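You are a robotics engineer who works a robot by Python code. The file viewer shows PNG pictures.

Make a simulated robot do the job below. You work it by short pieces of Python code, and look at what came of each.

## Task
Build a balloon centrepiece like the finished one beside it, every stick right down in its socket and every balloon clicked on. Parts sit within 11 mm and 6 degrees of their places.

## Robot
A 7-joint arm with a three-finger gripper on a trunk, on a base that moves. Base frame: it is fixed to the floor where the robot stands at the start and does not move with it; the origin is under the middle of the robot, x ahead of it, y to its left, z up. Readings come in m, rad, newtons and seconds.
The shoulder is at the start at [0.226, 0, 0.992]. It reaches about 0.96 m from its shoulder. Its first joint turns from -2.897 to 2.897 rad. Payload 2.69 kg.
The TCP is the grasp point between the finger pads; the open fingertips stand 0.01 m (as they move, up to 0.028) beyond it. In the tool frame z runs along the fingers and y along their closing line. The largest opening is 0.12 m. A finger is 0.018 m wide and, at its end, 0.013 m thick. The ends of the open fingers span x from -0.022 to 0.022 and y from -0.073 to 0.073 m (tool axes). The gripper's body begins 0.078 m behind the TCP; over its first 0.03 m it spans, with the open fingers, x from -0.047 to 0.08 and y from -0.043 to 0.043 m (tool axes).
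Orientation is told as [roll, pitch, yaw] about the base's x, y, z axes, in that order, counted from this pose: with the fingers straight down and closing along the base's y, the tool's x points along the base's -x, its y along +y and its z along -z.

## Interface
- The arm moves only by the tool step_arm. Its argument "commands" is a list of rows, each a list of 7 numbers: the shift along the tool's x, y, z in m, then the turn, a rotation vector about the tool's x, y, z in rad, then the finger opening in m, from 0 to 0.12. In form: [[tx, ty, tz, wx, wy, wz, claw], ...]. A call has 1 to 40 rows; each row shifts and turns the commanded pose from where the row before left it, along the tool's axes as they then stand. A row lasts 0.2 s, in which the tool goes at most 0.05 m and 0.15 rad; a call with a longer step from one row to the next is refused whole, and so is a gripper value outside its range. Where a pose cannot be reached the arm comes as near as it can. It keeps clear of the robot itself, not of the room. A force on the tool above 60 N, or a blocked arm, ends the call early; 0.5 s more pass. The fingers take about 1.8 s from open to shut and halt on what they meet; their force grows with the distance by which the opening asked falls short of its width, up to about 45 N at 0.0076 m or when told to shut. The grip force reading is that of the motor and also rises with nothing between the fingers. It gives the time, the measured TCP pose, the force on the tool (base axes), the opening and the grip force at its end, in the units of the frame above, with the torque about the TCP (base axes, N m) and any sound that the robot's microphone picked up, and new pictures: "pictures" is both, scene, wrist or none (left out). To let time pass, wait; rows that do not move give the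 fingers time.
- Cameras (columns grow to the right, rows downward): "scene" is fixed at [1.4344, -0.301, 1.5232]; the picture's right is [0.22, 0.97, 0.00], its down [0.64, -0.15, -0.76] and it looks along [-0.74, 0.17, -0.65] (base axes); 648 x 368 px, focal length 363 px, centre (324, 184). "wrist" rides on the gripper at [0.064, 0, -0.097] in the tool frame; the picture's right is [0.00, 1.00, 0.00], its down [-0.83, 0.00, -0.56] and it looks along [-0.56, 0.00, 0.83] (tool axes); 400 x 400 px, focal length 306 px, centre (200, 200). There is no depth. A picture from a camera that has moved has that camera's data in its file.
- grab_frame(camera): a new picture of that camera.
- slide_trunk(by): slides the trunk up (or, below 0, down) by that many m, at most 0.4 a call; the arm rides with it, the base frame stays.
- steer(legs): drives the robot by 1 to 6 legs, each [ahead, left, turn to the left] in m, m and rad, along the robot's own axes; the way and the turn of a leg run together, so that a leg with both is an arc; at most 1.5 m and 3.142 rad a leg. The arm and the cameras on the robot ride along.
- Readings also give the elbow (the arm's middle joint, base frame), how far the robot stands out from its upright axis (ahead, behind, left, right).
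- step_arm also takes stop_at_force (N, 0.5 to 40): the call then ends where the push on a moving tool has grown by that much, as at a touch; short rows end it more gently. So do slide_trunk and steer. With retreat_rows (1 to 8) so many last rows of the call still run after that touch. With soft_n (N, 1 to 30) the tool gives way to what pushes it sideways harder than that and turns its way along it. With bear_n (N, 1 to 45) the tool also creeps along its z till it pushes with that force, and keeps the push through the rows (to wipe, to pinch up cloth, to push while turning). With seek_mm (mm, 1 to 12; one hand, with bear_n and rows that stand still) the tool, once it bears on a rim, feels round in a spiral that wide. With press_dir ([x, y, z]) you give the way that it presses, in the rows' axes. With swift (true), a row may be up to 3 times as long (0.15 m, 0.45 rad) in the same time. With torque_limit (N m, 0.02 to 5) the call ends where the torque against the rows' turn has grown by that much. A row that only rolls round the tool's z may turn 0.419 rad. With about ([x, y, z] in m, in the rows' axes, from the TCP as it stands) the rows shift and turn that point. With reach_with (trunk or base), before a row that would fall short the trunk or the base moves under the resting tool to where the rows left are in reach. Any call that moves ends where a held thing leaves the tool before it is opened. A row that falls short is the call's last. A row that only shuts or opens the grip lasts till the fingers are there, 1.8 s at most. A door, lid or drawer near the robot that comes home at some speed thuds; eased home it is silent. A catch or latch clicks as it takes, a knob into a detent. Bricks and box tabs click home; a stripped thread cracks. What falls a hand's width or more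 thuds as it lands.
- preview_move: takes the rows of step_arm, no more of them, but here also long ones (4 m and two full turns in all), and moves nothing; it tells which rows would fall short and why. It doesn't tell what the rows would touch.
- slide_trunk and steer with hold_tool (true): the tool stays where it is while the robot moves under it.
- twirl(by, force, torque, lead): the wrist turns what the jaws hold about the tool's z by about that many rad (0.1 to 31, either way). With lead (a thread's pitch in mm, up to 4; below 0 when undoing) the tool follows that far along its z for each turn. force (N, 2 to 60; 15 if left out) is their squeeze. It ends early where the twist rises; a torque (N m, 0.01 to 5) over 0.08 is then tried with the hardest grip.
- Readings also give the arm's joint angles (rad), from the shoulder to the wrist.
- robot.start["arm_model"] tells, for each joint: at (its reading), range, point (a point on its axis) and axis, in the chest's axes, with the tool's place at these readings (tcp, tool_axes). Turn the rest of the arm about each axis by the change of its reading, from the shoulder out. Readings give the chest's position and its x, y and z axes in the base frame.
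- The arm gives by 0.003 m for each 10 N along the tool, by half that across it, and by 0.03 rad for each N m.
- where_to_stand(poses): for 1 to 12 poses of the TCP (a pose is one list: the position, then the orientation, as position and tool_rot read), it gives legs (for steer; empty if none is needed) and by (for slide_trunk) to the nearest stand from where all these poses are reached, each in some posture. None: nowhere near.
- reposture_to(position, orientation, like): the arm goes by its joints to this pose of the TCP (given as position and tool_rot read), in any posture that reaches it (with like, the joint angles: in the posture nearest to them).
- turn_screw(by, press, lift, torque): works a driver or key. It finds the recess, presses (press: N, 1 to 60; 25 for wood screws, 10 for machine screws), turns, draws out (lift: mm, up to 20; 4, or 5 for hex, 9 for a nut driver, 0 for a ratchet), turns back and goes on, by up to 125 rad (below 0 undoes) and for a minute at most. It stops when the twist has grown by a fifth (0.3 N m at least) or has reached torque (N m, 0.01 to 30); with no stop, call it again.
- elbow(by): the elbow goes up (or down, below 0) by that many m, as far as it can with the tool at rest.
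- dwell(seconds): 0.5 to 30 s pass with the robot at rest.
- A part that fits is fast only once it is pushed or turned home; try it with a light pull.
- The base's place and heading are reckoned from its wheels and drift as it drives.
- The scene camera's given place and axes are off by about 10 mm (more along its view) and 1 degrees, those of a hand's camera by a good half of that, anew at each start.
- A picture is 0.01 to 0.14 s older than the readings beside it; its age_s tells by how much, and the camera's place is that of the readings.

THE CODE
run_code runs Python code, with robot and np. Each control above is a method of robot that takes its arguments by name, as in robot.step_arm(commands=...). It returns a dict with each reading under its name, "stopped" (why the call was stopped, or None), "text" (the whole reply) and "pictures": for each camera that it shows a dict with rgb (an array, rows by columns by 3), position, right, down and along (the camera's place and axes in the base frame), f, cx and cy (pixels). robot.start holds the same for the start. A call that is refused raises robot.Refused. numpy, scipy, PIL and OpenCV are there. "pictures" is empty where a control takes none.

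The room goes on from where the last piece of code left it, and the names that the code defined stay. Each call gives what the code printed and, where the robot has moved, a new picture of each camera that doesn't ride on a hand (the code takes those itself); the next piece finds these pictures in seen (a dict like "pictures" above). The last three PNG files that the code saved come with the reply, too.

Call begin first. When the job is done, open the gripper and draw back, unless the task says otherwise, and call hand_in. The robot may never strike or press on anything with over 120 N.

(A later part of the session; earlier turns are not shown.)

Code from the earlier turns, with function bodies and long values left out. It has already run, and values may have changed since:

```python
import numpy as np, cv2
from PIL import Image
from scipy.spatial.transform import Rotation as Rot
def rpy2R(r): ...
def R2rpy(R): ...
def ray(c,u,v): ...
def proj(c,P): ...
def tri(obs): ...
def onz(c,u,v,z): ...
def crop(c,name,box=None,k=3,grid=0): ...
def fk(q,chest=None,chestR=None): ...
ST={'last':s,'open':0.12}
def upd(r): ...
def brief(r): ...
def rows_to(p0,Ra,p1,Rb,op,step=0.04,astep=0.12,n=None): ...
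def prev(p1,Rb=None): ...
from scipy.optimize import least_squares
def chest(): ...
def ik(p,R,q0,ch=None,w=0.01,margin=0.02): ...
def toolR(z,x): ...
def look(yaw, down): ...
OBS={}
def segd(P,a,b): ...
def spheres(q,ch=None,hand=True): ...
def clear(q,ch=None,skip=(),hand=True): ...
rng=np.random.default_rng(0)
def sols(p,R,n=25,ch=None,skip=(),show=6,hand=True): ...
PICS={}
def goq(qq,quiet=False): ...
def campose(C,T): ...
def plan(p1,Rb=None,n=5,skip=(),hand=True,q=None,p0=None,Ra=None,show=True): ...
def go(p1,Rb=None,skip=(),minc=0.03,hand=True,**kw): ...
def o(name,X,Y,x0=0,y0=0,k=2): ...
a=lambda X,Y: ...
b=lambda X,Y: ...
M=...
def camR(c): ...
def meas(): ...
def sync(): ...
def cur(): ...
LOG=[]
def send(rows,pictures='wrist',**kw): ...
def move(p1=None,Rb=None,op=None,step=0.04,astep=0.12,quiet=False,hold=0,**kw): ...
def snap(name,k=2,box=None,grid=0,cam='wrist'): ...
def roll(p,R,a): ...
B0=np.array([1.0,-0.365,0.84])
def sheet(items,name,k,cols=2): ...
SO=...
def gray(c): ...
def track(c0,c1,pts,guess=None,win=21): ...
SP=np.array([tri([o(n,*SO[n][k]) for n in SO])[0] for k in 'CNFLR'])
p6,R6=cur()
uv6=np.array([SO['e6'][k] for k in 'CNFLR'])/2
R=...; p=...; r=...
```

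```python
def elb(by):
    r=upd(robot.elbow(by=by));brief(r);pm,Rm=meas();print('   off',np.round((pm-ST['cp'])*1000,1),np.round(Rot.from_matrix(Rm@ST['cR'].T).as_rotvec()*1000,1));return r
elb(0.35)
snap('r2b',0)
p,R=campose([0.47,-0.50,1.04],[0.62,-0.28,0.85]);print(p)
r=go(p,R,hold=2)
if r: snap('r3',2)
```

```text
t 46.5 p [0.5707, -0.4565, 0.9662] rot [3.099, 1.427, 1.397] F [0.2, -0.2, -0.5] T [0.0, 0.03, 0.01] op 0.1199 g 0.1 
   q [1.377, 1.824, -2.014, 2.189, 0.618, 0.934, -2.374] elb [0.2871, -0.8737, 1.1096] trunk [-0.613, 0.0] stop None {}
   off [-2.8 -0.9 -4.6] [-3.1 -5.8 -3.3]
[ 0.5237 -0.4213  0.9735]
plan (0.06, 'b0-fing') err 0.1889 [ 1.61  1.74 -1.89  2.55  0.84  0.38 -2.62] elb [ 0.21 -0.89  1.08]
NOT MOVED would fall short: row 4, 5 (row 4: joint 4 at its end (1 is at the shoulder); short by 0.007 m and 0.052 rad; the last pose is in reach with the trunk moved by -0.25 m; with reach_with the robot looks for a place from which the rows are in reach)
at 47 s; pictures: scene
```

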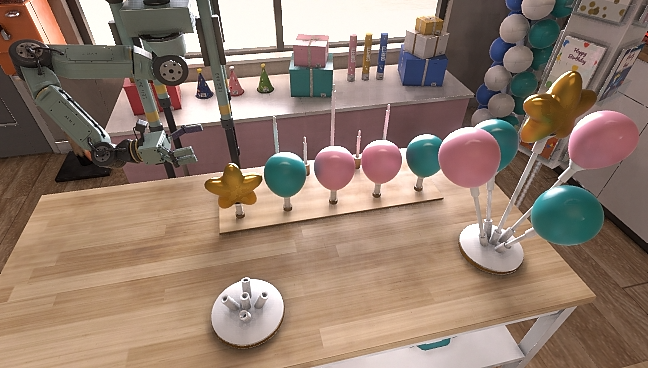

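```python
sync()
for nm,C,T in [('r3',[0.50,-0.47,1.10],[0.60,-0.24,0.86]),('r4',[0.70,-0.55,1.10],[0.60,-0.22,0.88]),('r5',[0.80,-0.58,1.0],[0.69,-0.30,0.84])]:
    p,R=campose(C,T);print(nm,p)
    r=go(p,R,hold=2,minc=0.03)
    if r: snap(nm,2)
```

```text
r3 [ 0.5338 -0.3923  1.0205]
plan (0.06, 'b0-fing') err 0.0644 [ 1.56  2.07 -1.62  2.55  0.93  0.39 -2.32] elb [ 0.23 -0.85  1.2 ]
NOT MOVED would fall short: row 4 (row 4: joint 4 at its end (1 is at the shoulder); short by 0.011 m and 0.052 rad; the last pose is in reach with the trunk moved by -0.1 m; with reach_with the robot looks for a place from which the rows are in reach)
r4 [ 0.6714 -0.4556  1.0385]
plan (0.048, 'b0-fing') err 0.0000 [ 0.94  1.94 -1.98  1.54  0.48  1.45 -1.95] elb [ 0.42 -0.79  1.15]
t 48.0 p [0.6724, -0.4525, 1.0428] rot [-3.081, 1.544, 1.927] F [0.4, 0.5, -0.2] T [0.02, -0.03, -0.03] op 0.1199 g 0.1 
   q [0.949, 1.904, -1.934, 1.539, 0.44, 1.436, -1.908] elb [0.4157, -0.7937, 1.1425] trunk [-0.613, 0.0] stop None {}
   err mm/mrad [array([1. , 3.1, 4.3]), array([0.7, 1.9, 1.4]), array([1.4, 3.1, 4.8])]
r5 [ 0.7623 -0.484   0.9465]
plan (0.041, 'b0-fing') err 0.0001 [ 0.62  1.59 -2.03  0.86  0.36  1.81 -1.88] elb [ 0.5  -0.72  1.03]
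t 49.5 p [0.7631, -0.4833, 0.9456] rot [-3.085, 1.465, 1.996] F [0.2, -0.1, 0.1] T [0.0, -0.01, 0.05] op 0.1199 g 0.0 
   q [0.623, 1.569, -1.997, 0.845, 0.328, 1.806, -1.864] elb [0.5035, -0.7232, 1.0221] trunk [-0.613, 0.0] stop None {}
   err mm/mrad [array([ 0.8,  0.7, -0.9]), array([-1.2,  5.9, -5.4]), array([ 1.5, -0.2,  1.9])]
at 49 s; pictures: scene, r4.png, r5.png
```

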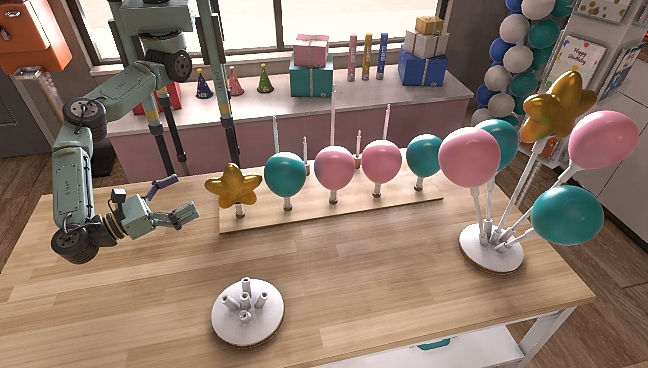

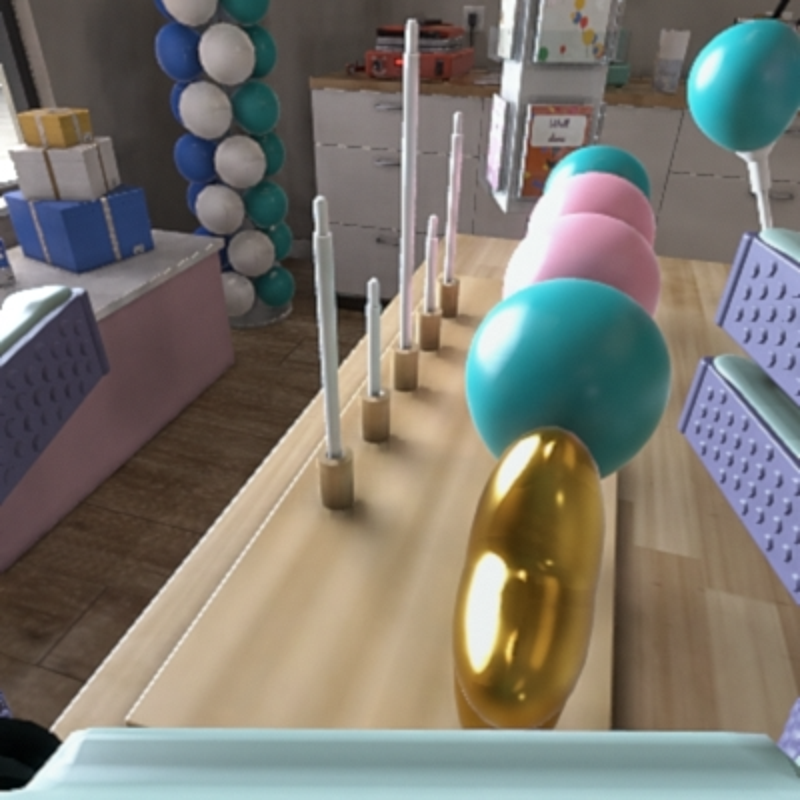

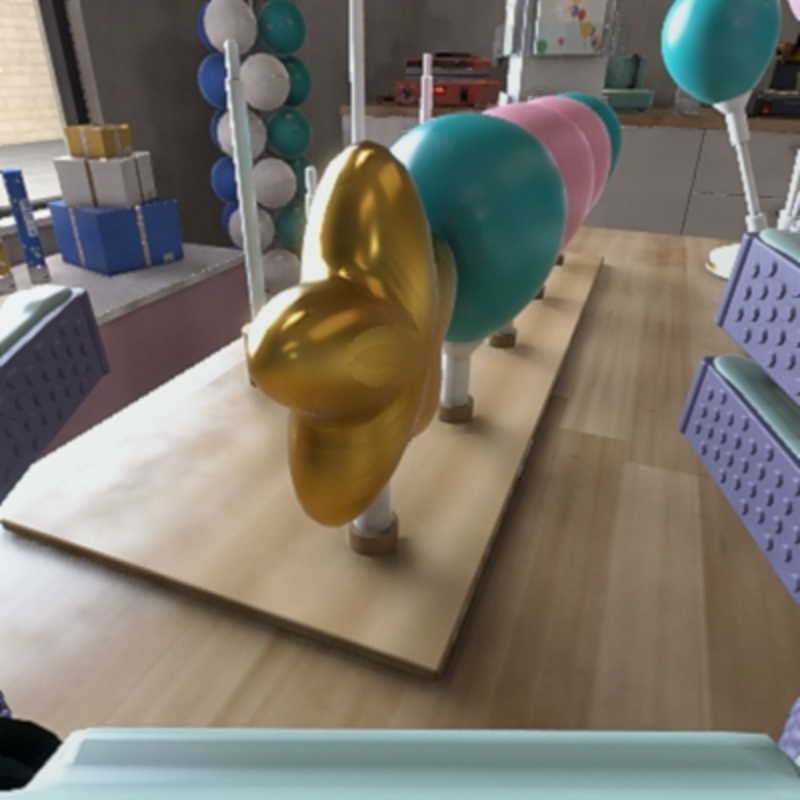

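```python
names=[n for n in PICS if n not in('r2b',)]
Xg_t=np.mean([PICS[n]['R'].T@(PICS[n]['position']-PICS[n]['tcp']) for n in names],0)
Xg_R=Rot.from_matrix([PICS[n]['R'].T@camR(PICS[n]) for n in names]).mean().as_matrix()
print(Xg_t,Xg_R)
CAMN=Xg_t.copy()
def toolpose(c):
    R=Rot.from_matrix([c['R'],camR(c)@Xg_R.T]).mean().as_matrix()
    return (c['tcp']+c['position']-R@Xg_t)/2,R
mask=np.full((800,800),255,np.uint8);mask[715:]=0
cv2.fillPoly(mask,[np.array([[0,275],[100,275],[120,375],[0,520]]),np.array([[800,215],[735,220],[665,430],[800,620]])],0)
sift=cv2.SIFT_create(contrastThreshold=0.012)
FE={}
for n in names:
    g=cv2.resize(gray(PICS[n]),(800,800),interpolation=cv2.INTER_CUBIC)
    k,d=sift.detectAndCompute(g,mask);FE[n]=(np.array([[(a.pt[0]+.25)/2,(a.pt[1]+.25)/2] for a in k]),d)
bf=cv2.BFMatcher();MT=[]
for i,n1 in enumerate(names):
    for n2 in names[i+1:]:
        if n1[0]=='t' or (n2[0]=='t' and n1!='e6'): continue
        cnt=0
        for m in bf.knnMatch(FE[n1][1],FE[n2][1],k=2):
            if m[0].distance<0.72*m[1].distance:
                u1=FE[n1][0][m[0].queryIdx];u2=FE[n2][0][m[0].trainIdx]
                P,e=tri([(PICS[n1],*u1),(PICS[n2],*u2)])
                if np.abs(e).max()<5 and (P-PICS[n1]['position'])@PICS[n1]['along']>0.1: MT.append((n1,n2,u1,u2));cnt+=1
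        if cnt>4: print(n1,n2,cnt,end=' | ')
print(len(MT))
```

```text
[ 0.0635 -0.0002 -0.0965] [[ 0.0047 -0.8314 -0.5556]
 [ 1.      0.0041  0.0024]
 [ 0.0003 -0.5556  0.8314]]
v1 e1 221 | v1 e2 32 | v1 e3 7 | v1 e4 47 | v1 e7 31 | m1 m2 135 | m1 m3 61 | m1 r2 19 | m1 r4 13 | m1 r5 9 | m2 m3 24 | m2 r2 19 | m2 r4 19 | m2 r5 6 | m3 e2 7 | m3 e3 6 | m3 e7 10 | m3 r2 9 | e1 e2 28 | e1 e3 15 | e1 e4 105 | e1 e6 60 | e1 e7 44 | e2 e3 105 | e2 e4 18 | e2 e6 6 | e2 e7 131 | e3 e4 16 | e3 e6 5 | e3 e7 62 | e3 r5 5 | e4 e6 24 | e4 e7 25 | e6 t0 360 | e6 t1 13 | e6 t2 348 | e6 t3 180 | e6 t4 318 | e6 t5 327 | e6 e7 6 | e7 r5 6 | r2 r4 26 | r2 r5 11 | r4 r5 88 | 3031
at 49 s; pictures: none, as the robot has not moved
```

```python
SO8={'e3':((135,140),dict(C=(618,306),N=(178,405),F=(1022,268),L=(496,102),R=(776,631))),
'e4':((130,115),dict(C=(541,434),N=(348,870),F=(719,103),L=(151,369),R=(1013,555))),
'e6':((130,110),dict(C=(592,524),N=(349,978),F=(817,122),L=(160,309),R=(1041,769)))}
OB={k:[] for k in 'CNFLR'}
for k in 'CNFLR':
    for n in('e1','e2'): OB[k].append((n,np.array(SO[n][k])/2))
    for n,(off,d) in SO8.items(): OB[k].append((n,np.array(off)+np.array(d[k])/8))
# rack points
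for k,l in dict(s0=[('r4',(320,198)),('r5',(231,42))],s1=[('r4',(374,279)),('r5',(311,168))],s4=[('r4',(457,113)),('r5',(427,55))]).items():
    OB[k]=[(n,np.array(u)/2) for n,u in l]
names=[n for n in names];IDX={n:i for i,n in enumerate(names)}
TP=[toolpose(PICS[n]) for n in names];TPp=np.array([t[0] for t in TP]);TPR=np.array([t[1] for t in TP])
from collections import defaultdict
grp=defaultdict(list)
for m in MT: grp[m[:2]].append(m)
MS=[]
for g,l in grp.items():
    if len(l)>=6: MS+=[l[i] for i in rng.permutation(len(l))[:60]]
i1=np.array([IDX[m[0]] for m in MS]);i2=np.array([IDX[m[1]] for m in MS]);U1=np.array([m[2] for m in MS]);U2=np.array([m[3] for m in MS])
N=len(names);F0=305.6
def unpack(x):
    Xt=Xg_t+x[:3]*1e-3;XR=Xg_R@Rot.from_rotvec(x[3:6]*1e-3).as_matrix();f=F0*(1+x[6]*1e-3)
    d=x[7:7+6*N].reshape(N,6)*1e-3
    R=Rot.from_rotvec(d[:,3:]).as_matrix()@TPR
    return TPp+d[:,:3]+R@Xt,R@XR,f,Xt,XR
def res(x,fs=0.3):
    C,R,f,_,_=unpack(x)
    d1=np.einsum('nij,nj->ni',R[i1],np.c_[(U1-200)/f,np.ones(len(U1))]);d2=np.einsum('nij,nj->ni',R[i2],np.c_[(U2-200)/f,np.ones(len(U1))])
    t=C[i2]-C[i1];n1=np.cross(t,d1);n2=np.cross(t,d2)
    a=np.einsum('nji,nj->ni',R[i2],n1)[:,:2];b=np.einsum('nji,nj->ni',R[i1],n2)[:,:2]
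    e=f*(n1*d2).sum(1)/np.sqrt((a**2).sum(1)+(b**2).sum(1))/0.35
    e=np.sign(e)*np.sqrt(4*np.log1p(e**2/4))
    out=[e];P=x[7+6*N:].reshape(-1,3)*1e-3
    for j,(k,l) in enumerate(OB.items()):
        for n,u in l:
            i=IDX[n];v=R[i].T@(P[j]-C[i]);out.append((200+f*v[:2]/v[2]-u)/(0.3 if n in SO8 else 0.5))
    d=x[7:7+6*N].reshape(N,6)
    out+=[(d[:,:3]/0.8).ravel(),(d[:,3:]/1.0).ravel(),x[:3]/6,x[3:6]/10,x[6:7]/fs]
    return np.concatenate(out)
P0=np.array([tri([(PICS[n],*u) for n,u in l])[0] for l in OB.values()])
x0=np.r_[np.zeros(7+6*N),P0.ravel()*1e3]
for fs in (30,0.3):
    sol=least_squares(res,x0,args=(fs,));x=sol.x;cov=np.linalg.inv(sol.jac.T@sol.jac)
    print('cost',sol.cost,len(sol.fun),'X',x[:7].round(2),'+-',np.sqrt(np.diag(cov))[:7].round(2))
print(x[7:7+6*N].reshape(N,6).round(1))
print(dict(zip(OB,(x[7+6*N:].reshape(-1,3)).round(1).tolist())))
_,_,FF,Xt,XR=unpack(x);print(Xt,XR)
```

```text
cost 1309.5268321877256 1519 X [ -5.49  -2.03  -1.07 -12.21   7.24 -10.17  -0.18] +- [1.33 1.   0.89 1.23 1.01 0.77 1.69]
cost 1309.5316979630888 1519 X [ -5.45  -2.03  -1.12 -12.17   7.25 -10.16  -0.  ] +- [1.29 1.   0.73 1.16 1.01 0.77 0.3 ]
[[-0.   0.4  0.3  0.   0.4 -0.5]
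 [ 0.1  0.  -0.2  0.  -0.2  1.1]
 [ 0.2  0.1 -0.1  0.6 -0.1 -0.8]
 [ 0.4  0.1 -0.3  0.5  0.  -1.6]
 [ 0.1 -0.1  0.3  0.8  0.6  0.6]
 [ 0.3 -0.2  0.3  0.1 -0.3  1.6]
 [ 0.3 -0.4  0.1 -0.7 -0.  -0.2]
 [ 0.3 -0.4 -0.3  0.4  1.2 -0.6]
 [ 0.2  0.3  0.9  0.5 -0.2  0. ]
 [ 0.2  0.  -0.1  0.1 -0.6 -0.1]
 [-0.5 -0.1 -0.2 -0.6 -0.7 -0.1]
 [-0.7 -0.  -0.4  0.   0.9 -0.1]
 [ 0.3  0.2 -0.1 -0.3  0.6  0.1]
 [-0.4 -0.2 -0.4 -0.3 -0.1 -0. ]
 [ 0.3  0.3  0.1 -0.5 -0.2 -0.2]
 [-0.7  0.1 -0.2  0.6 -1.4  1.4]
 [-0.2 -0.1 -0.6  0.1 -0.1  0.2]
 [-0.2 -0.3  0.5 -1.  -0.3 -0.2]
 [-0.2  0.3  0.4  0.3  0.4 -0.1]]
{'C': [1007.0, -367.6, 850.2], 'N': [965.6, -362.6, 846.8], 'F': [1048.4, -372.6, 847.1], 'L': [1011.9, -326.7, 847.6], 'R': [1001.9, -409.0, 847.2], 's0': [558.3, -231.5, 1007.5], 's1': [560.1, -147.0, 928.3], 's4': [561.4, 109.4, 1007.6]}
[ 0.058  -0.0022 -0.0977] [[ 0.0172 -0.8245 -0.5656]
 [ 0.9999  0.0142  0.0098]
 [-0.0001 -0.5657  0.8246]]
at 49 s; pictures: none, as the robot has not moved
```

```python
def camtool(Xt,XR): return dict(position=Xt,right=XR[:,0],down=XR[:,1],along=XR[:,2],f=305.6,cx=200,cy=200)
pts=np.array([[0.009,-0.06,0.01],[-0.009,-0.06,0.01],[0.022,0.06,0.01],[0.004,0.06,0.01],[-0.004,0.06,0.01],[-0.022,0.06,0.01]])
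print(proj(camtool(Xt,XR),pts)*2);print(proj(camtool(Xg_t,Xg_R),pts)*2)
A=crop(PICS['e6'],None,(0,100,100,280),6);B=crop(PICS['e6'],None,(300,100,400,280),6)
for P in proj(camtool(Xt,XR),pts):
    cv2.circle(A,(int(P[0]*6),int((P[1]-100)*6)),4,(255,0,0),-1);cv2.circle(B,(int((P[0]-300)*6),int((P[1]-100)*6)),4,(255,0,0),-1)
Image.fromarray(np.hstack([A,B])).save('a.png')
```

```text
[[ 90.8989 287.7634]
 [114.3493 368.7401]
 [742.8286 231.2234]
 [712.1508 321.1712]
 [700.1271 356.4248]
 [676.0284 427.0824]]
[[ 90.8026 327.2264]
 [114.425  403.949 ]
 [728.1403 266.2798]
 [700.7631 352.376 ]
 [689.9881 386.2614]
 [668.3154 454.418 ]]
at 49 s; pictures: a.png
```

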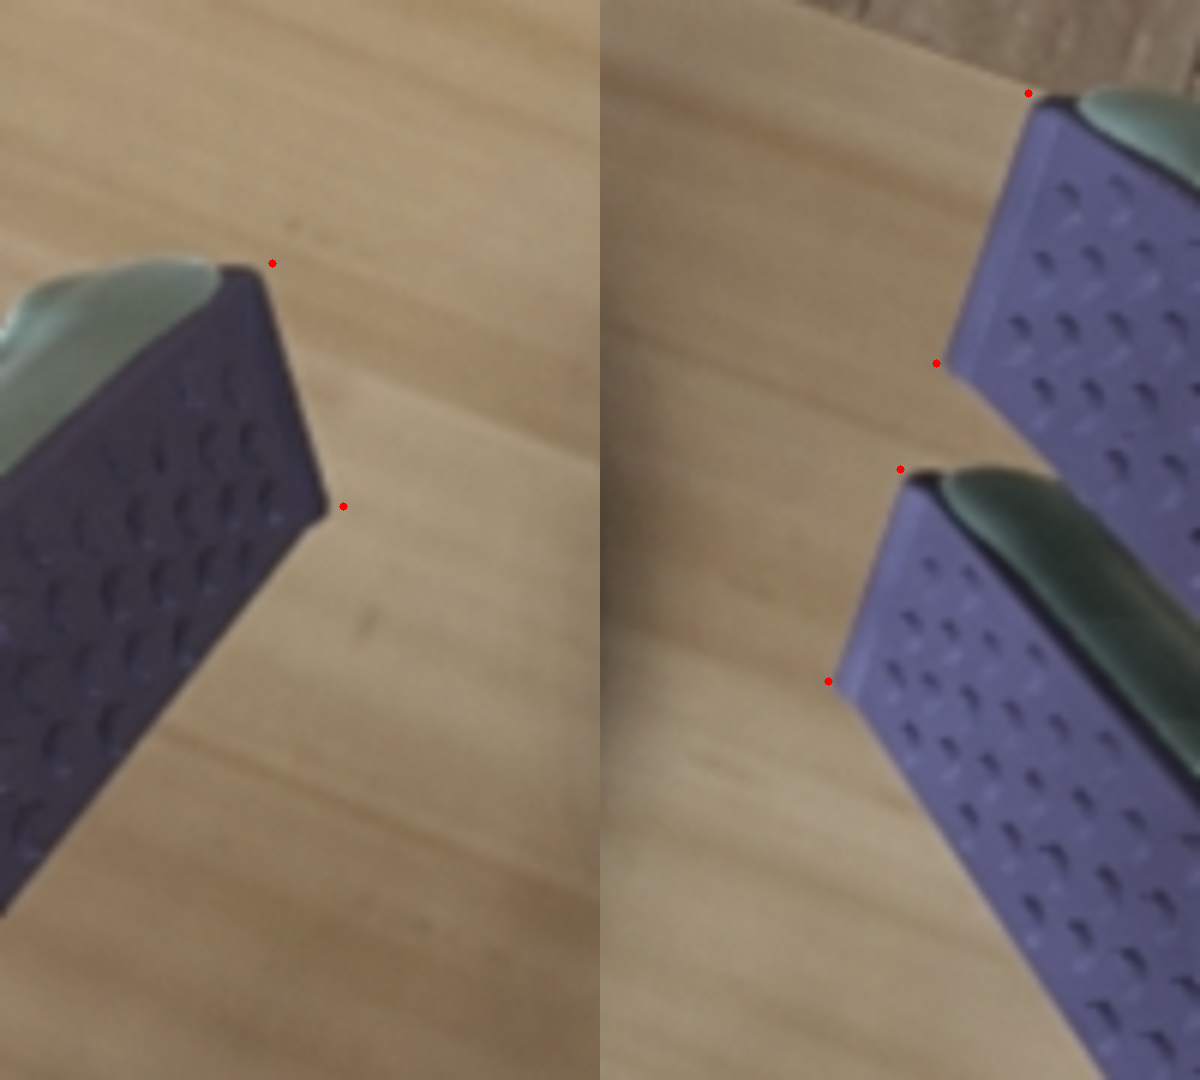

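```python
def cal(c,p=None,R=None):
    if 'raw' not in c: c['raw']={k:c[k] for k in('position','right','down','along')}
    if p is None:
        cc=dict(c);cc.update(c['raw']);p,R=toolpose(cc)
    c['tp'],c['tR']=p,R;M=R@XR
    c['position']=p+R@Xt;c['right'],c['down'],c['along']=M[:,0],M[:,1],M[:,2];return c
dd=x[7:7+6*N].reshape(N,6)*1e-3
for n in names:
    i=IDX[n];cal(PICS[n],TPp[i]+dd[i,:3],Rot.from_rotvec(dd[i,3:]).as_matrix()@TPR[i])
def snap(name,k=2,box=None,grid=0):
    c=dict(robot.grab_frame(camera='wrist')['pictures']['wrist']);c['tcp'],c['R']=meas();c['cp'],c['cR']=cur();c['q']=np.array(ST['last']['joint angles']);cal(c);PICS[name]=c
    if k: crop(c,name+'.png',box,k,grid)
    return c
SOCK={k:x[7+6*N:].reshape(-1,3)[j]*1e-3 for j,k in enumerate('CNFLR')}
for k,(s_,t_) in M.items():
    A,e1=tri(s_);B,e2=tri(t_);d=B-A;L=np.linalg.norm(d)
    print(k,A,B,'len %.4f tilt %.1f az %.1f'%(L,np.degrees(np.arccos(d[2]/L)),np.degrees(np.arctan2(d[1],d[0]))),np.abs(e1).max(),np.abs(e2).max())
from scipy.ndimage import map_coordinates,gaussian_filter
def axis(k,tilt,az0=-6.9):
    if k=='C': return np.array([0,0,1.])
    az=np.radians(az0+dict(F=0,L=90,N=180,R=-90)[k]);t=np.radians(tilt)
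    return np.array([np.sin(t)*np.cos(az),np.sin(t)*np.sin(az),np.cos(t)])
def sil(c,A,B,r,n=12):
    a=(B-A)/np.linalg.norm(B-A);v=c['position']-A;v=v-a*(v@a);D=np.linalg.norm(v);v/=D;w=np.cross(a,v)
    ts=np.linspace(0,1,n)[:,None];s_=r/D;cs=np.sqrt(1-s_*s_)
    return [proj(c,A+(B-A)*ts+r*(s_*v+sg*cs*w)) for sg in(-1,1)]
def circ(c,A,a,r,n=24):
    u=np.cross(a,[0.3,0.5,0.1]);u/=np.linalg.norm(u);w=np.cross(a,u);t=np.linspace(0,2*np.pi,n)[:,None]
    return proj(c,A+r*(np.cos(t)*u+np.sin(t)*w))
def overlay(c,curves,name,box=None,k=4,dots=True):
    A=crop(c,None,box,k);x0,y0=(0,0) if box is None else box[:2]
    for cv_ in curves:
        for P in np.atleast_2d(cv_): cv2.circle(A,(int(round((P[0]-x0)*k-.5)),int(round((P[1]-y0)*k-.5))),1,(255,0,0),-1)
    if name: Image.fromarray(A).save(name)
    return A
def edge_score(c,pts):
    g=c['rgb'].astype(float);t=pts[-1]-pts[0];nrm=np.array([-t[1],t[0]])/np.linalg.norm(t)
    f=lambda P:np.stack([map_coordinates(g[...,j],[P[:,1]-.5,P[:,0]-.5],order=1,mode='nearest') for j in range(3)],1)
    return np.sqrt(np.linalg.norm(f(pts+nrm*0.7)-f(pts-nrm*0.7),axis=1)).mean()
for tilt in (20,22,23,24,25,26,27,28):
    print(tilt,[round(sum(edge_score(PICS[n],s_) for n in('e2','e3','e4','e6','e7') for k in 'NFLR' for s_ in sil(PICS[n],SOCK[k],SOCK[k]-0.038*axis(k,tilt),rr)),1) for rr in(0.008,0.0083,0.0086,0.009)])
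for n,bx in(('e3',(135,140,285,260)),('e4',(130,115,280,250))):
    c=PICS[n];overlay(c,[s_ for k in SOCK for s_ in sil(c,SOCK[k],SOCK[k]-0.04*axis(k,24),0.0085)+[circ(c,SOCK[k],axis(k,24),0.0085),circ(c,SOCK[k]-0.002*axis(k,24),axis(k,24),0.0045)]],n+'o.png',bx,6)
```

```text
tealnear [0.9248 0.259  0.8487] [0.8893 0.2591 0.9238] len 0.0831 tilt 25.3 az 179.9 0.5 0.5
tealfar [1.0073 0.2632 0.8446] [1.0445 0.2626 0.9243] len 0.0880 tilt 25.0 az -0.9 0.5 0.8
pinkR [0.9656 0.2183 0.8451] [0.9659 0.1548 0.9933] len 0.1613 tilt 23.2 az -89.7 0.5 0.7
pinkL [0.9637 0.2989 0.8484] [0.9655 0.3681 1.0005] len 0.1670 tilt 24.5 az 88.5 0.2 0.1
star [0.9658 0.2607 0.8488] [0.9629 0.2582 1.0965] len 0.2478 tilt 0.9 az -139.1 0.1 0.0
20 [np.float64(151.6), np.float64(165.7), np.float64(183.9), np.float64(204.5)]
22 [np.float64(149.3), np.float64(164.5), np.float64(189.1), np.float64(220.6)]
23 [np.float64(153.1), np.float64(164.8), np.float64(188.9), np.float64(228.9)]
24 [np.float64(161.4), np.float64(172.2), np.float64(192.4), np.float64(231.8)]
25 [np.float64(171.6), np.float64(181.8), np.float64(200.6), np.float64(231.3)]
26 [np.float64(180.2), np.float64(191.8), np.float64(205.6), np.float64(226.0)]
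27 [np.float64(187.1), np.float64(196.4), np.float64(204.9), np.float64(215.6)]
28 [np.float64(188.0), np.float64(196.3), np.float64(201.9), np.float64(204.6)]
at 49 s; pictures: e3o.png, e4o.png
```

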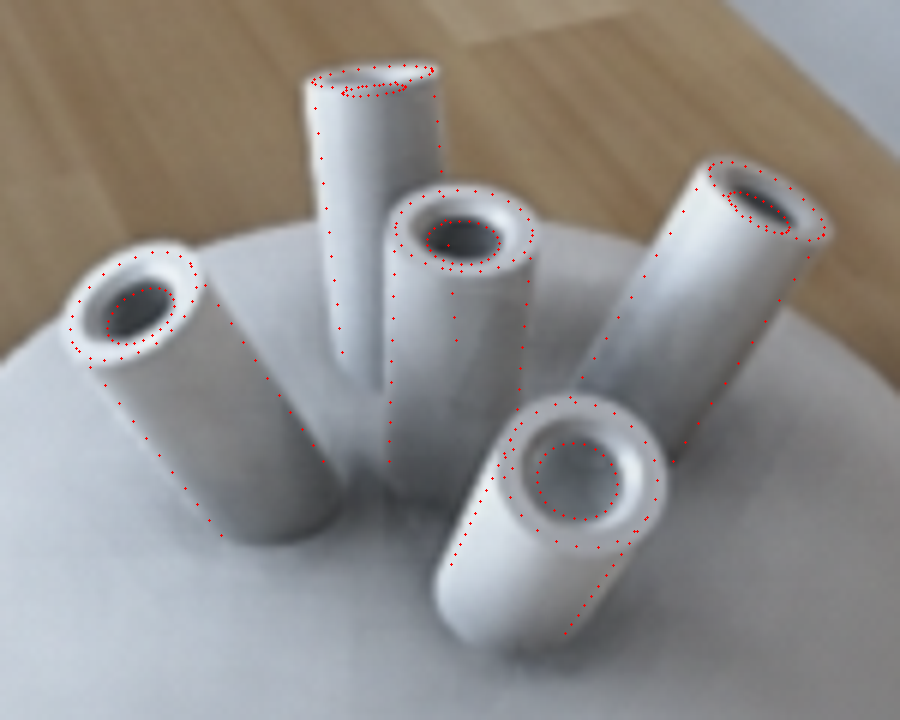

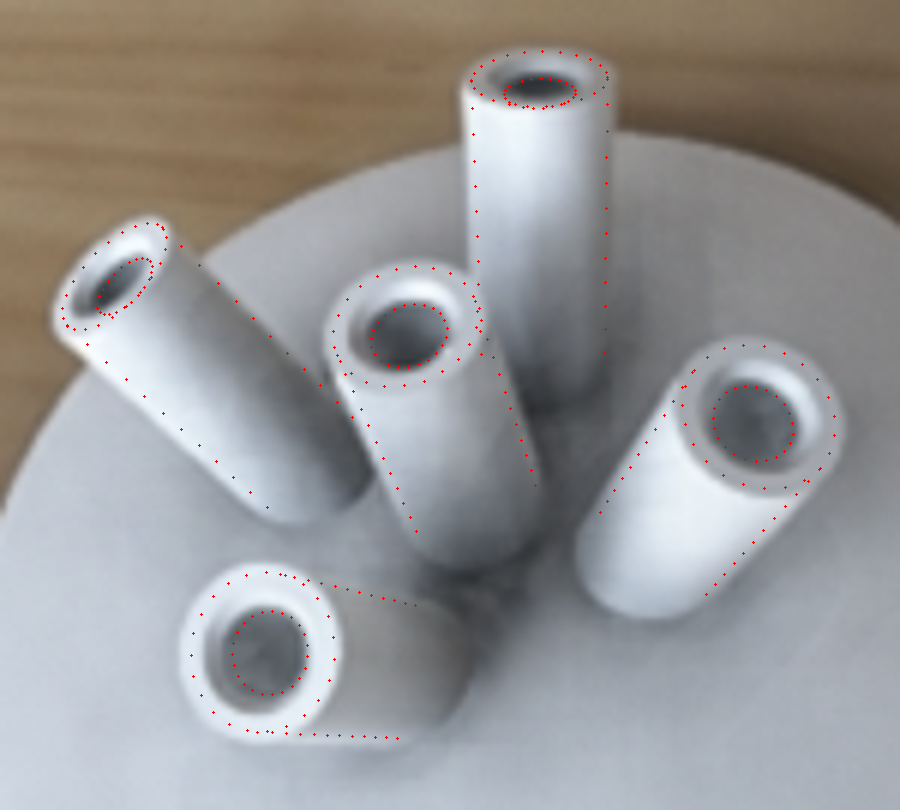

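```python
for k in 'NFLR':
    best=sorted([(sum(edge_score(PICS[n],s_) for n in('e2','e3','e4','e6','e7') for s_ in sil(PICS[n],SOCK[k],SOCK[k]-0.038*axis(k,t,az),rr)),t,az,rr) for t in np.arange(21,28,0.5) for az in range(-12,-1) for rr in(0.0093,0.0096)])[::-1][:3]
    print(k,np.round(best,4).tolist())
crop(PICS['r4'],'a.png',(140,0,250,265),5)
crop(PICS['r2'],'b.png',(140,0,350,335),4)
crop(PICS['r5'],'c.png',(100,0,300,290),4);
```

```text
N [[47.894, 23.0, -5.0, 0.0093], [47.8539, 23.0, -6.0, 0.0093], [47.7974, 23.0, -4.0, 0.0093]]
F [[63.2451, 24.5, -6.0, 0.0096], [63.2175, 24.0, -7.0, 0.0096], [63.1385, 24.0, -6.0, 0.0096]]
L [[70.7502, 24.5, -9.0, 0.0096], [70.67, 21.5, -7.0, 0.0096], [70.6691, 21.0, -7.0, 0.0096]]
R [[87.3214, 24.0, -7.0, 0.0096], [86.9347, 24.0, -6.0, 0.0096], [86.5733, 23.5, -7.0, 0.0096]]
at 49 s; pictures: a.png, b.png, c.png
```

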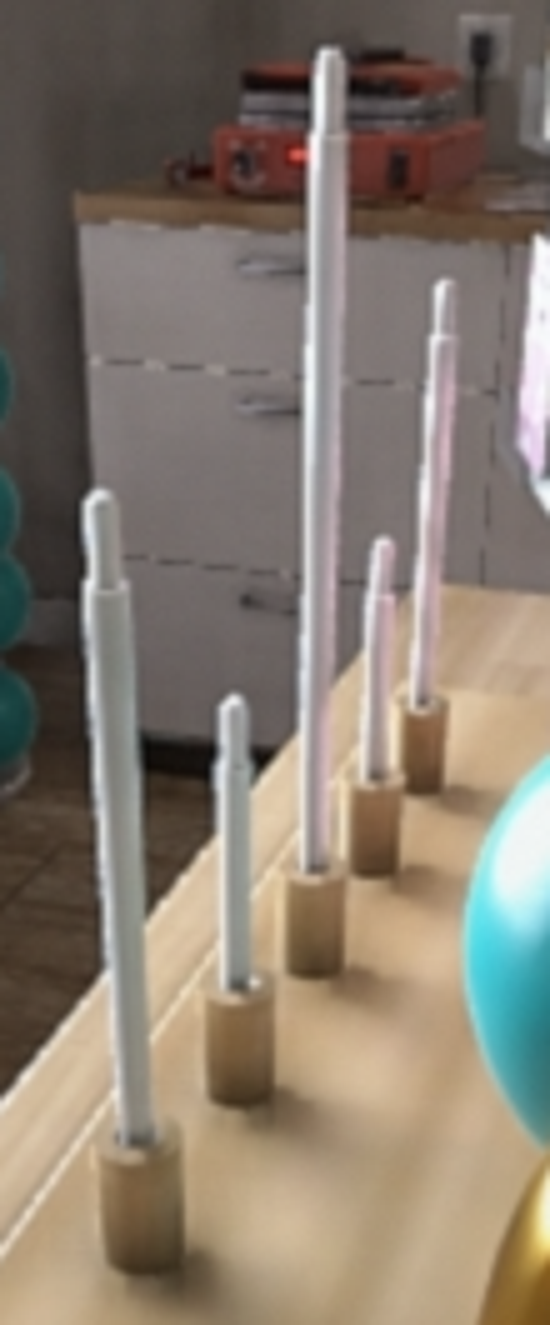

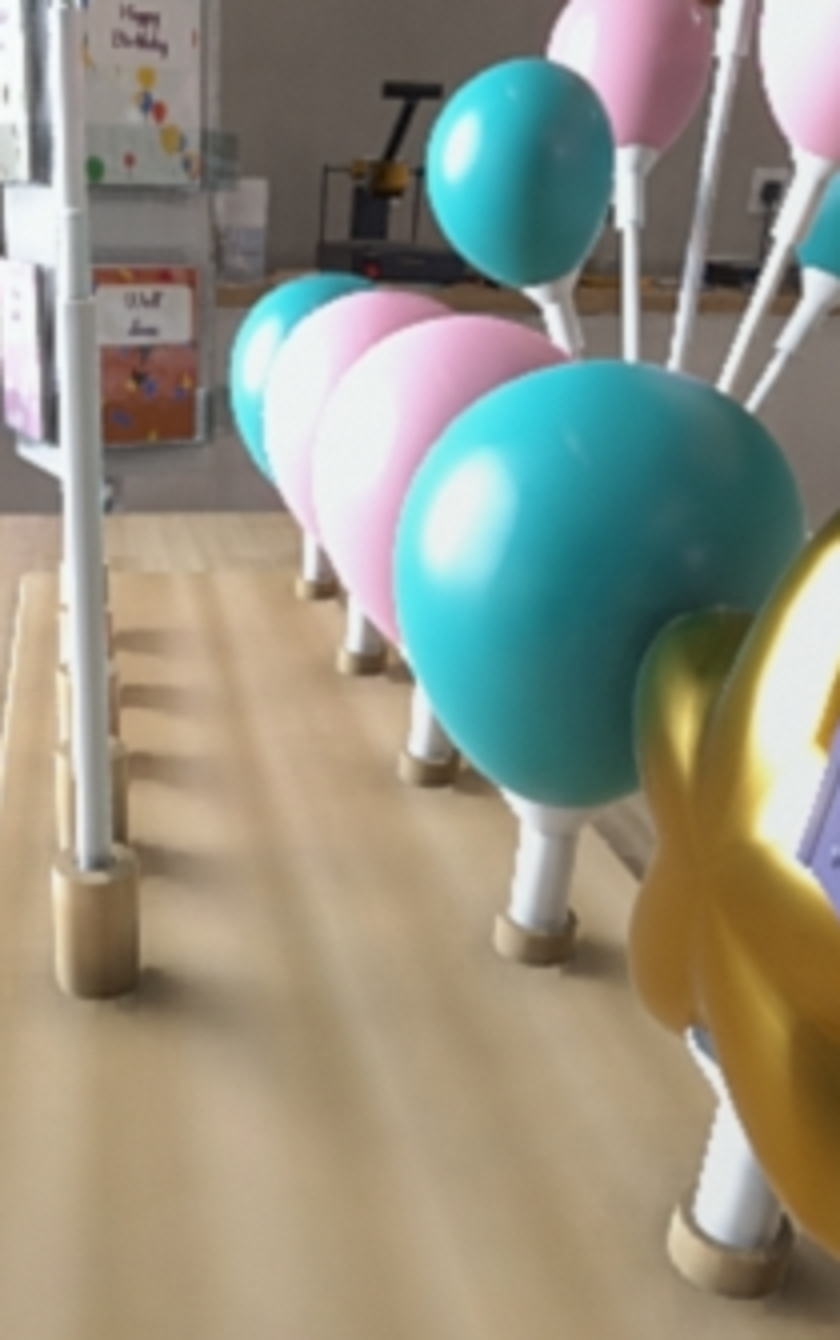

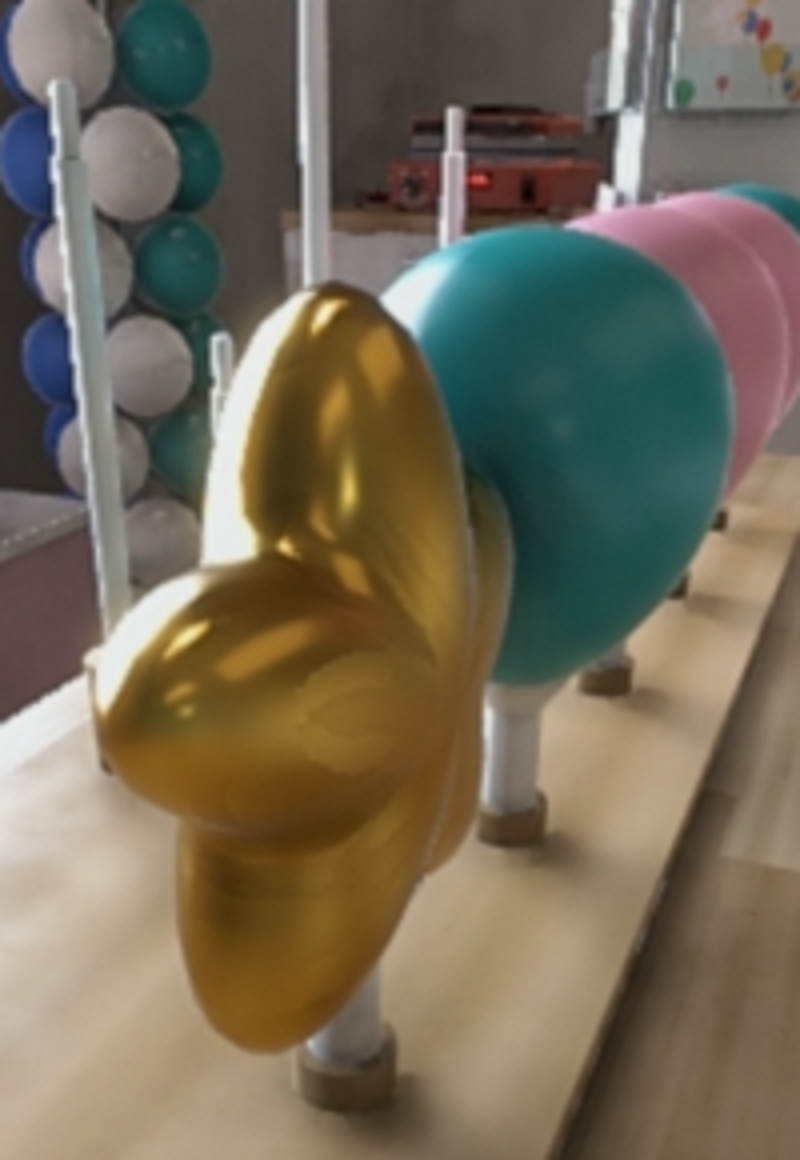

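```python
a=lambda X,Y:o('r4',X,Y,140,0,5);b=lambda X,Y:o('r2',X,Y,140,0,4);c=lambda X,Y:o('r5',X,Y,100,0,4)
def T(n,l):
    P,e=tri(l);print(n,P,np.abs(e).max());return P
T('s0 top',[a(99,494),b(71,210),c(61,82)]);T('s0 shoulder',[a(106,586),b(76,298),c(69,157)]);h0=T('s0 holder',[a(139,1138),b(94,862)])
T('s1 top',[a(233,698),c(221,335)]);T('s4 top',[a(445,282),c(454,108)])
for X,Y in [(139,1138),(239,985),(316,868),(374,777),(424,703)]: print(onz(*a(X,Y),h0[2]))
pg=T('peg0 top',[b(731,1228),c(345,1043)]);T('peg1 top',[b(536,918),c(511,800)]);T('peg2',[b(430,754),c(606,661)])
for X,Y in [(731,1228),(536,918),(430,754),(361,647),(315,580)]: print(onz(*b(X,Y),pg[2]))
T('board near corner',[o('r4',129,720),o('r5',2,520)]);T('board far-left',[o('r2',292,288),o('r4',414,276)])
T('table corner',[o('e2',128,85),o('e3',276,66),o('m1',516,472),o('m2',541,520),o('m3',437,449)])
```

```text
s0 top [ 0.559  -0.2329  1.0079] 0.3
s0 shoulder [ 0.5597 -0.2341  0.9883] 0.3
s0 holder [ 0.5596 -0.2318  0.8285] 0.3
s1 top [ 0.56   -0.148   0.9286] 0.1
s4 top [0.5632 0.1045 1.0085] 0.2
[ 0.56   -0.2324  0.8285]
[ 0.5609 -0.1468  0.8285]
[ 0.5619 -0.0604  0.8285]
[0.5622 0.0249 0.8285]
[0.5637 0.1115 0.8285]
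peg0 top [ 0.7029 -0.3647  0.798 ] 0.6
peg1 top [ 0.7049 -0.2283  0.7985] 0.2
peg2 [ 0.7067 -0.0924  0.7982] 0.3
[ 0.7025 -0.3654  0.798 ]
[ 0.7051 -0.2279  0.798 ]
[ 0.7064 -0.0933  0.798 ]
[0.7078 0.0473 0.798 ]
[0.7074 0.1753 0.798 ]
board near corner [ 0.5203 -0.422   0.7879] 0.8
board far-left [0.5283 0.0917 0.832 ] 2.4
table corner [1.1478 0.4281 0.779 ] 0.9
at 49 s; pictures: none, as the robot has not moved
```

```python
for i,(xx,y,zt) in enumerate([(0.5596,-0.2325,1.009),(0.5605,-0.147,0.929),(0.5615,-0.061,1.089),(0.5622,0.025,0.929),(0.5635,0.111,1.009)]): OBS['s%d'%i]=([xx,y,0.788],[xx,y,zt],0.006);OBS['h%d'%i]=([xx,y,0.788],[xx,y,0.82],0.013)
PEG=np.array([[0.7028,-0.365],[0.7049,-0.2283],[0.7064,-0.092],[0.7078,0.0445],[0.709,0.181]])
for i,(xx,y) in enumerate(PEG): OBS['b%d'%i]=([xx,y,0.89],[xx,y,0.91],0.056)
OBS['b0']=([0.703,-0.41,0.90],[0.703,-0.32,0.90],0.03);OBS['b0t']=([0.703,-0.365,0.84],[0.703,-0.365,0.94],0.035)
OBS['model']=([0.965,0.26,0.95],[0.965,0.26,1.08],0.2);OBS['base']=([1.007,-0.3676,0.79],[1.007,-0.3676,0.80],0.055)
r=go([0.72,-0.55,1.02],look(80,5),op=0.04,hold=6);snap('g40')
r=move(op=0.01,hold=4);snap('g10')
S=robot.grab_frame(camera='scene')['pictures']['scene'];crop(S,'a.png',(20,100,240,270),5);
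```

```text
plan (0.058, 'b0-fing') err 0.0001 [ 1.2   1.94 -1.93  1.63  0.45  1.12 -1.93] elb [ 0.34 -0.84  1.15]
t 51.7 p [0.7229, -0.5479, 1.0217] rot [-0.055, 1.485, -1.797] F [0.3, 0.5, -1.1] T [-0.02, -0.02, -0.01] op 0.0396 g 0.0 
   q [1.199, 1.934, -1.925, 1.625, 0.443, 1.119, -1.915] elb [0.3453, -0.8411, 1.1521] trunk [-0.613, 0.0] stop None {}
   err mm/mrad [array([2.9, 2.1, 1.7]), array([2.4, 4.4, 3.1]), array([1.5, 2.3, 2. ])]
t 53.3 p [0.7228, -0.5479, 1.0217] rot [-0.055, 1.485, -1.797] F [-0.3, 0.8, -0.2] T [-0.01, 0.01, -0.03] op 0.009 g 0.1 
   q [1.199, 1.934, -1.925, 1.625, 0.443, 1.119, -1.915] elb [0.3453, -0.8411, 1.1521] trunk [-0.613, 0.0] stop None {}
   err mm/mrad [array([2.8, 2.1, 1.7]), array([2.4, 4.4, 3.1]), array([1.5, 2.3, 2. ])]
at 53 s; pictures: scene, g40.png, g10.png, a.png
```

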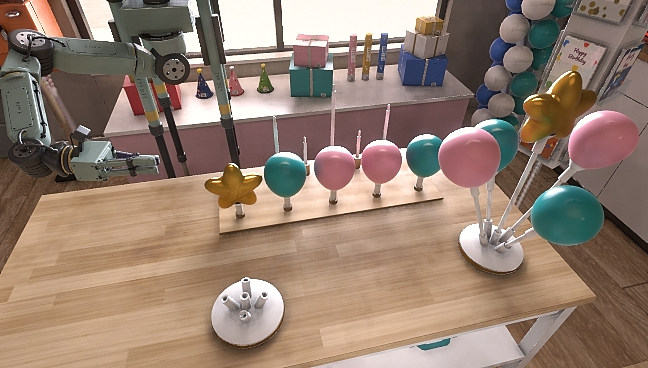

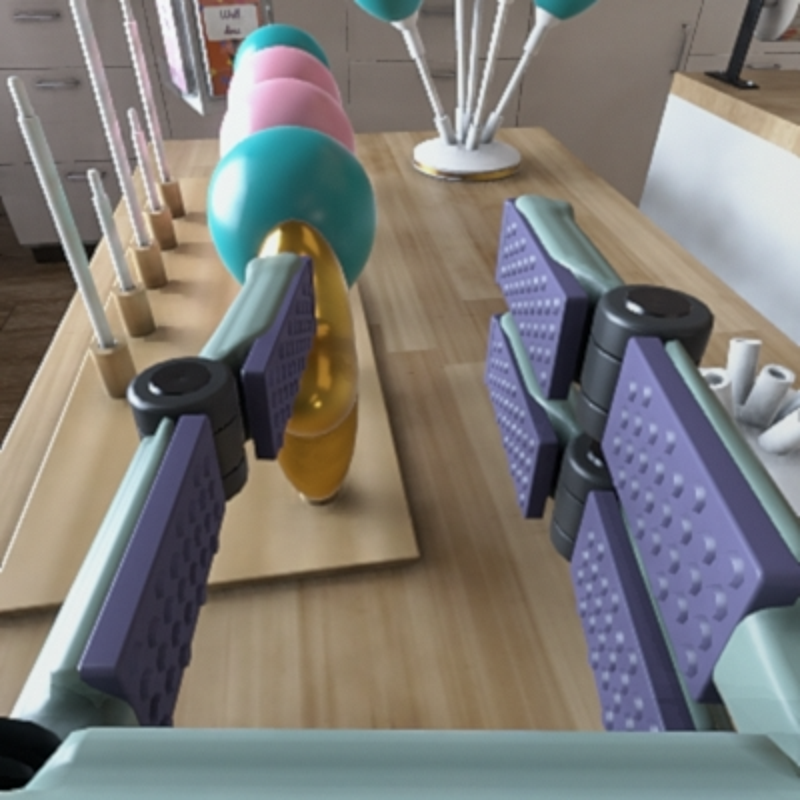

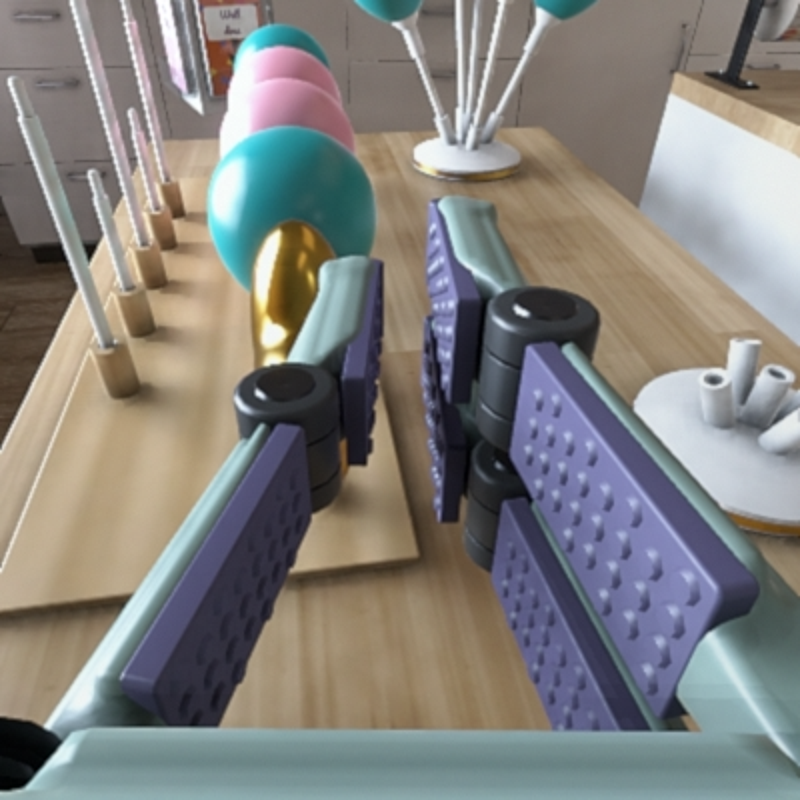

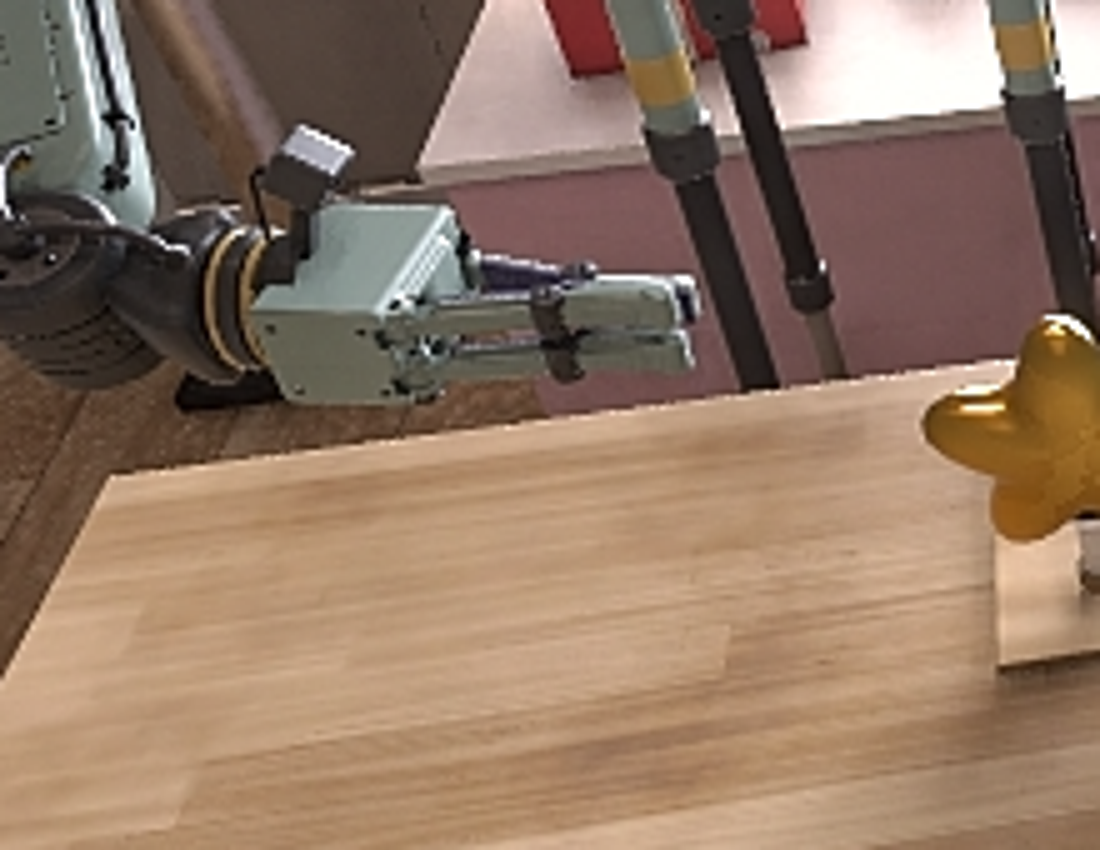

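```python
CT=camtool(Xt,XR)
def ontool(u,v,ax,val):
    o_,d=ray(CT,u,v);return o_+d*(val-o_[ax])/d[ax]
for nm,(X,Y,xx) in dict(tipR=(431,202,0.022),backR=(457,303,0.022),tipL=(383,261,0.009),backL=(364,378,0.009),tipR40=(505,200,0.022),backR40=(568,296,0.022),knuckle=(540,300,0.023)).items(): print(nm,ontool(X/2,Y/2,0,xx))
AX={k:axis(k,24) for k in 'CNFLR'}
def Rax(a,az):
    h=np.array([np.cos(np.radians(az)),np.sin(np.radians(az)),0]);z=h+np.array([0,0,-(h@a)/a[2]]);return toolR(z,a)
def chain(l,q=None,skip=()):
    p0,Ra=cur()
    for p,R in l:
        w_,em,q=plan(p,R,q=q,p0=p0,Ra=Ra,skip=skip,n=6);p0,Ra=np.array(p,float),R
    return q
Rg=look(25,0);P=np.array([0.5596,-0.2325,0.92])
chain([([0.58,-0.48,1.02],look(70,0)),([0.50,-0.33,1.0],look(45,0)),(P-0.055*Rg[:,2],Rg),(P,Rg),(P+[0,0,0.06],Rg),([0.56,-0.30,1.13],look(40,0)),([0.88,-0.40,1.13],look(40,10)),(SOCK['L']+0.16*AX['L'],Rax(AX['L'],35)),(SOCK['L']+0.095*AX['L'],Rax(AX['L'],35))],skip=('s0',));
```

```text
tipR [0.022  0.0046 0.0244]
backR [ 0.022   0.0062 -0.0216]
tipL [ 0.009  -0.005   0.0258]
backL [ 0.009  -0.0067 -0.0205]
tipR40 [0.022  0.0196 0.0266]
backR40 [ 0.022   0.022  -0.0188]
knuckle [ 0.023   0.0172 -0.0224]
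plan (0.108, 'b0-fing') err 0.0000 [ 1.61  1.88 -1.77  2.33  0.6   0.66 -2.17] elb [ 0.21 -0.88  1.14]
plan (0.086, 'b0t-fing') err 0.4758 [ 1.4   1.14 -1.83  2.55  0.71 -0.07 -2.76] elb [ 0.28 -0.85  0.88]
plan (0.045, 'table-fore') err 0.4832 [ 1.33  0.32 -2.55  2.55 -1.02 -1.1  -2.31] elb [ 0.23 -0.61  0.69]
plan (0.049, 's1-fing') err 0.1369 [ 1.51  0.18 -2.49  2.55 -0.65 -1.   -2.63] elb [ 0.22 -0.57  0.68]
plan (0.045, 's1-fing') err 0.0863 [ 1.58 -0.07 -2.55  2.55 -0.63 -1.08 -2.87] elb [ 0.21 -0.48  0.68]
plan (0.069, 's1-fing') err 0.5737 [ 1.75 -0.35 -2.55  2.55 -0.42 -0.94 -2.98] elb [ 0.24 -0.39  0.71]
plan (-0.046, 'table-elbow') err 0.7731 [ 2.58 -0.98 -2.55  1.92  0.27 -1.51 -2.98] elb [ 0.47 -0.39  0.86]
plan (-0.049, 'b1-fore') err 0.8225 [ 2.46 -1.13 -2.55  0.83 -1.   -0.3  -2.98] elb [ 0.47 -0.34  0.91]
plan (-0.073, 'b0-fore') err 0.6514 [ 2.5  -1.04 -2.55  0.82 -0.99 -0.2  -2.98] elb [ 0.47 -0.36  0.88]
at 53 s; pictures: none, as the robot has not moved
```

```python
for q4 in (2.55,2.4,2.2,0.3): 
    P_=fk(np.array([1,1.5,-1.5,q4,0,1,0]))[2];print(q4,np.linalg.norm(P_[5]-P_[1]))
Rg=look(75,0);P=np.array([0.5596,-0.2325,0.92])
chain([([0.56,-0.45,1.0],look(85,0)),(P-0.06*Rg[:,2],Rg),(P,Rg),(P+[0,0,0.06],Rg),([0.57,-0.50,1.0],look(90,0)),([0.80,-0.58,1.05],look(60,5)),([0.93,-0.42,1.06],look(45,10)),(SOCK['L']+0.16*AX['L'],Rax(AX['L'],35)),(SOCK['L']+0.095*AX['L'],Rax(AX['L'],35))],skip=('s0',));
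```

```text
2.55 0.2775143341203805
2.4 0.326792387546854
2.2 0.3895919375946409
0.3 0.7224344601593384
plan (0.095, 'b0-fing') err 0.0000 [ 1.44  1.9  -1.85  2.23  0.48  0.86 -2.13] elb [ 0.26 -0.87  1.14]
plan (0.074, 'h0-fing') err 0.0000 [ 1.2   1.37 -1.91  2.44  0.48  0.07 -2.45] elb [ 0.34 -0.85  0.95]
plan (0.05, 's1-fing') err 0.0000 [ 1.02  1.23 -1.83  2.37  0.47 -0.09 -2.46] elb [ 0.39 -0.81  0.91]
plan (0.05, 's1-fing') err 0.0000 [ 0.99  1.33 -1.68  2.42  0.56 -0.15 -2.37] elb [ 0.41 -0.81  0.95]
plan (0.082, 'b0t-fing') err 0.0001 [ 1.44  1.88 -1.87  2.07  0.37  1.09 -2.03] elb [ 0.26 -0.87  1.14]
plan (0.114, 'b0-fing') err 0.0000 [ 1.22  1.94 -1.85  1.61  0.52  0.79 -1.88] elb [ 0.34 -0.84  1.16]
plan (0.152, 'b0t-palm') err 0.0000 [ 0.78  1.96 -1.85  1.48  0.64  0.21 -1.82] elb [ 0.45 -0.75  1.17]
plan (0.073, 'b0t-fore') err 0.0001 [ 0.2   1.93 -2.16  1.06  0.61 -0.03 -1.86] elb [ 0.54 -0.58  1.14]
plan (0.046, 'b0t-fore') err 0.0000 [ 0.3   1.76 -1.99  1.11  0.46 -0.08 -1.95] elb [ 0.54 -0.61  1.09]
at 53 s; pictures: none, as the robot has not moved
```

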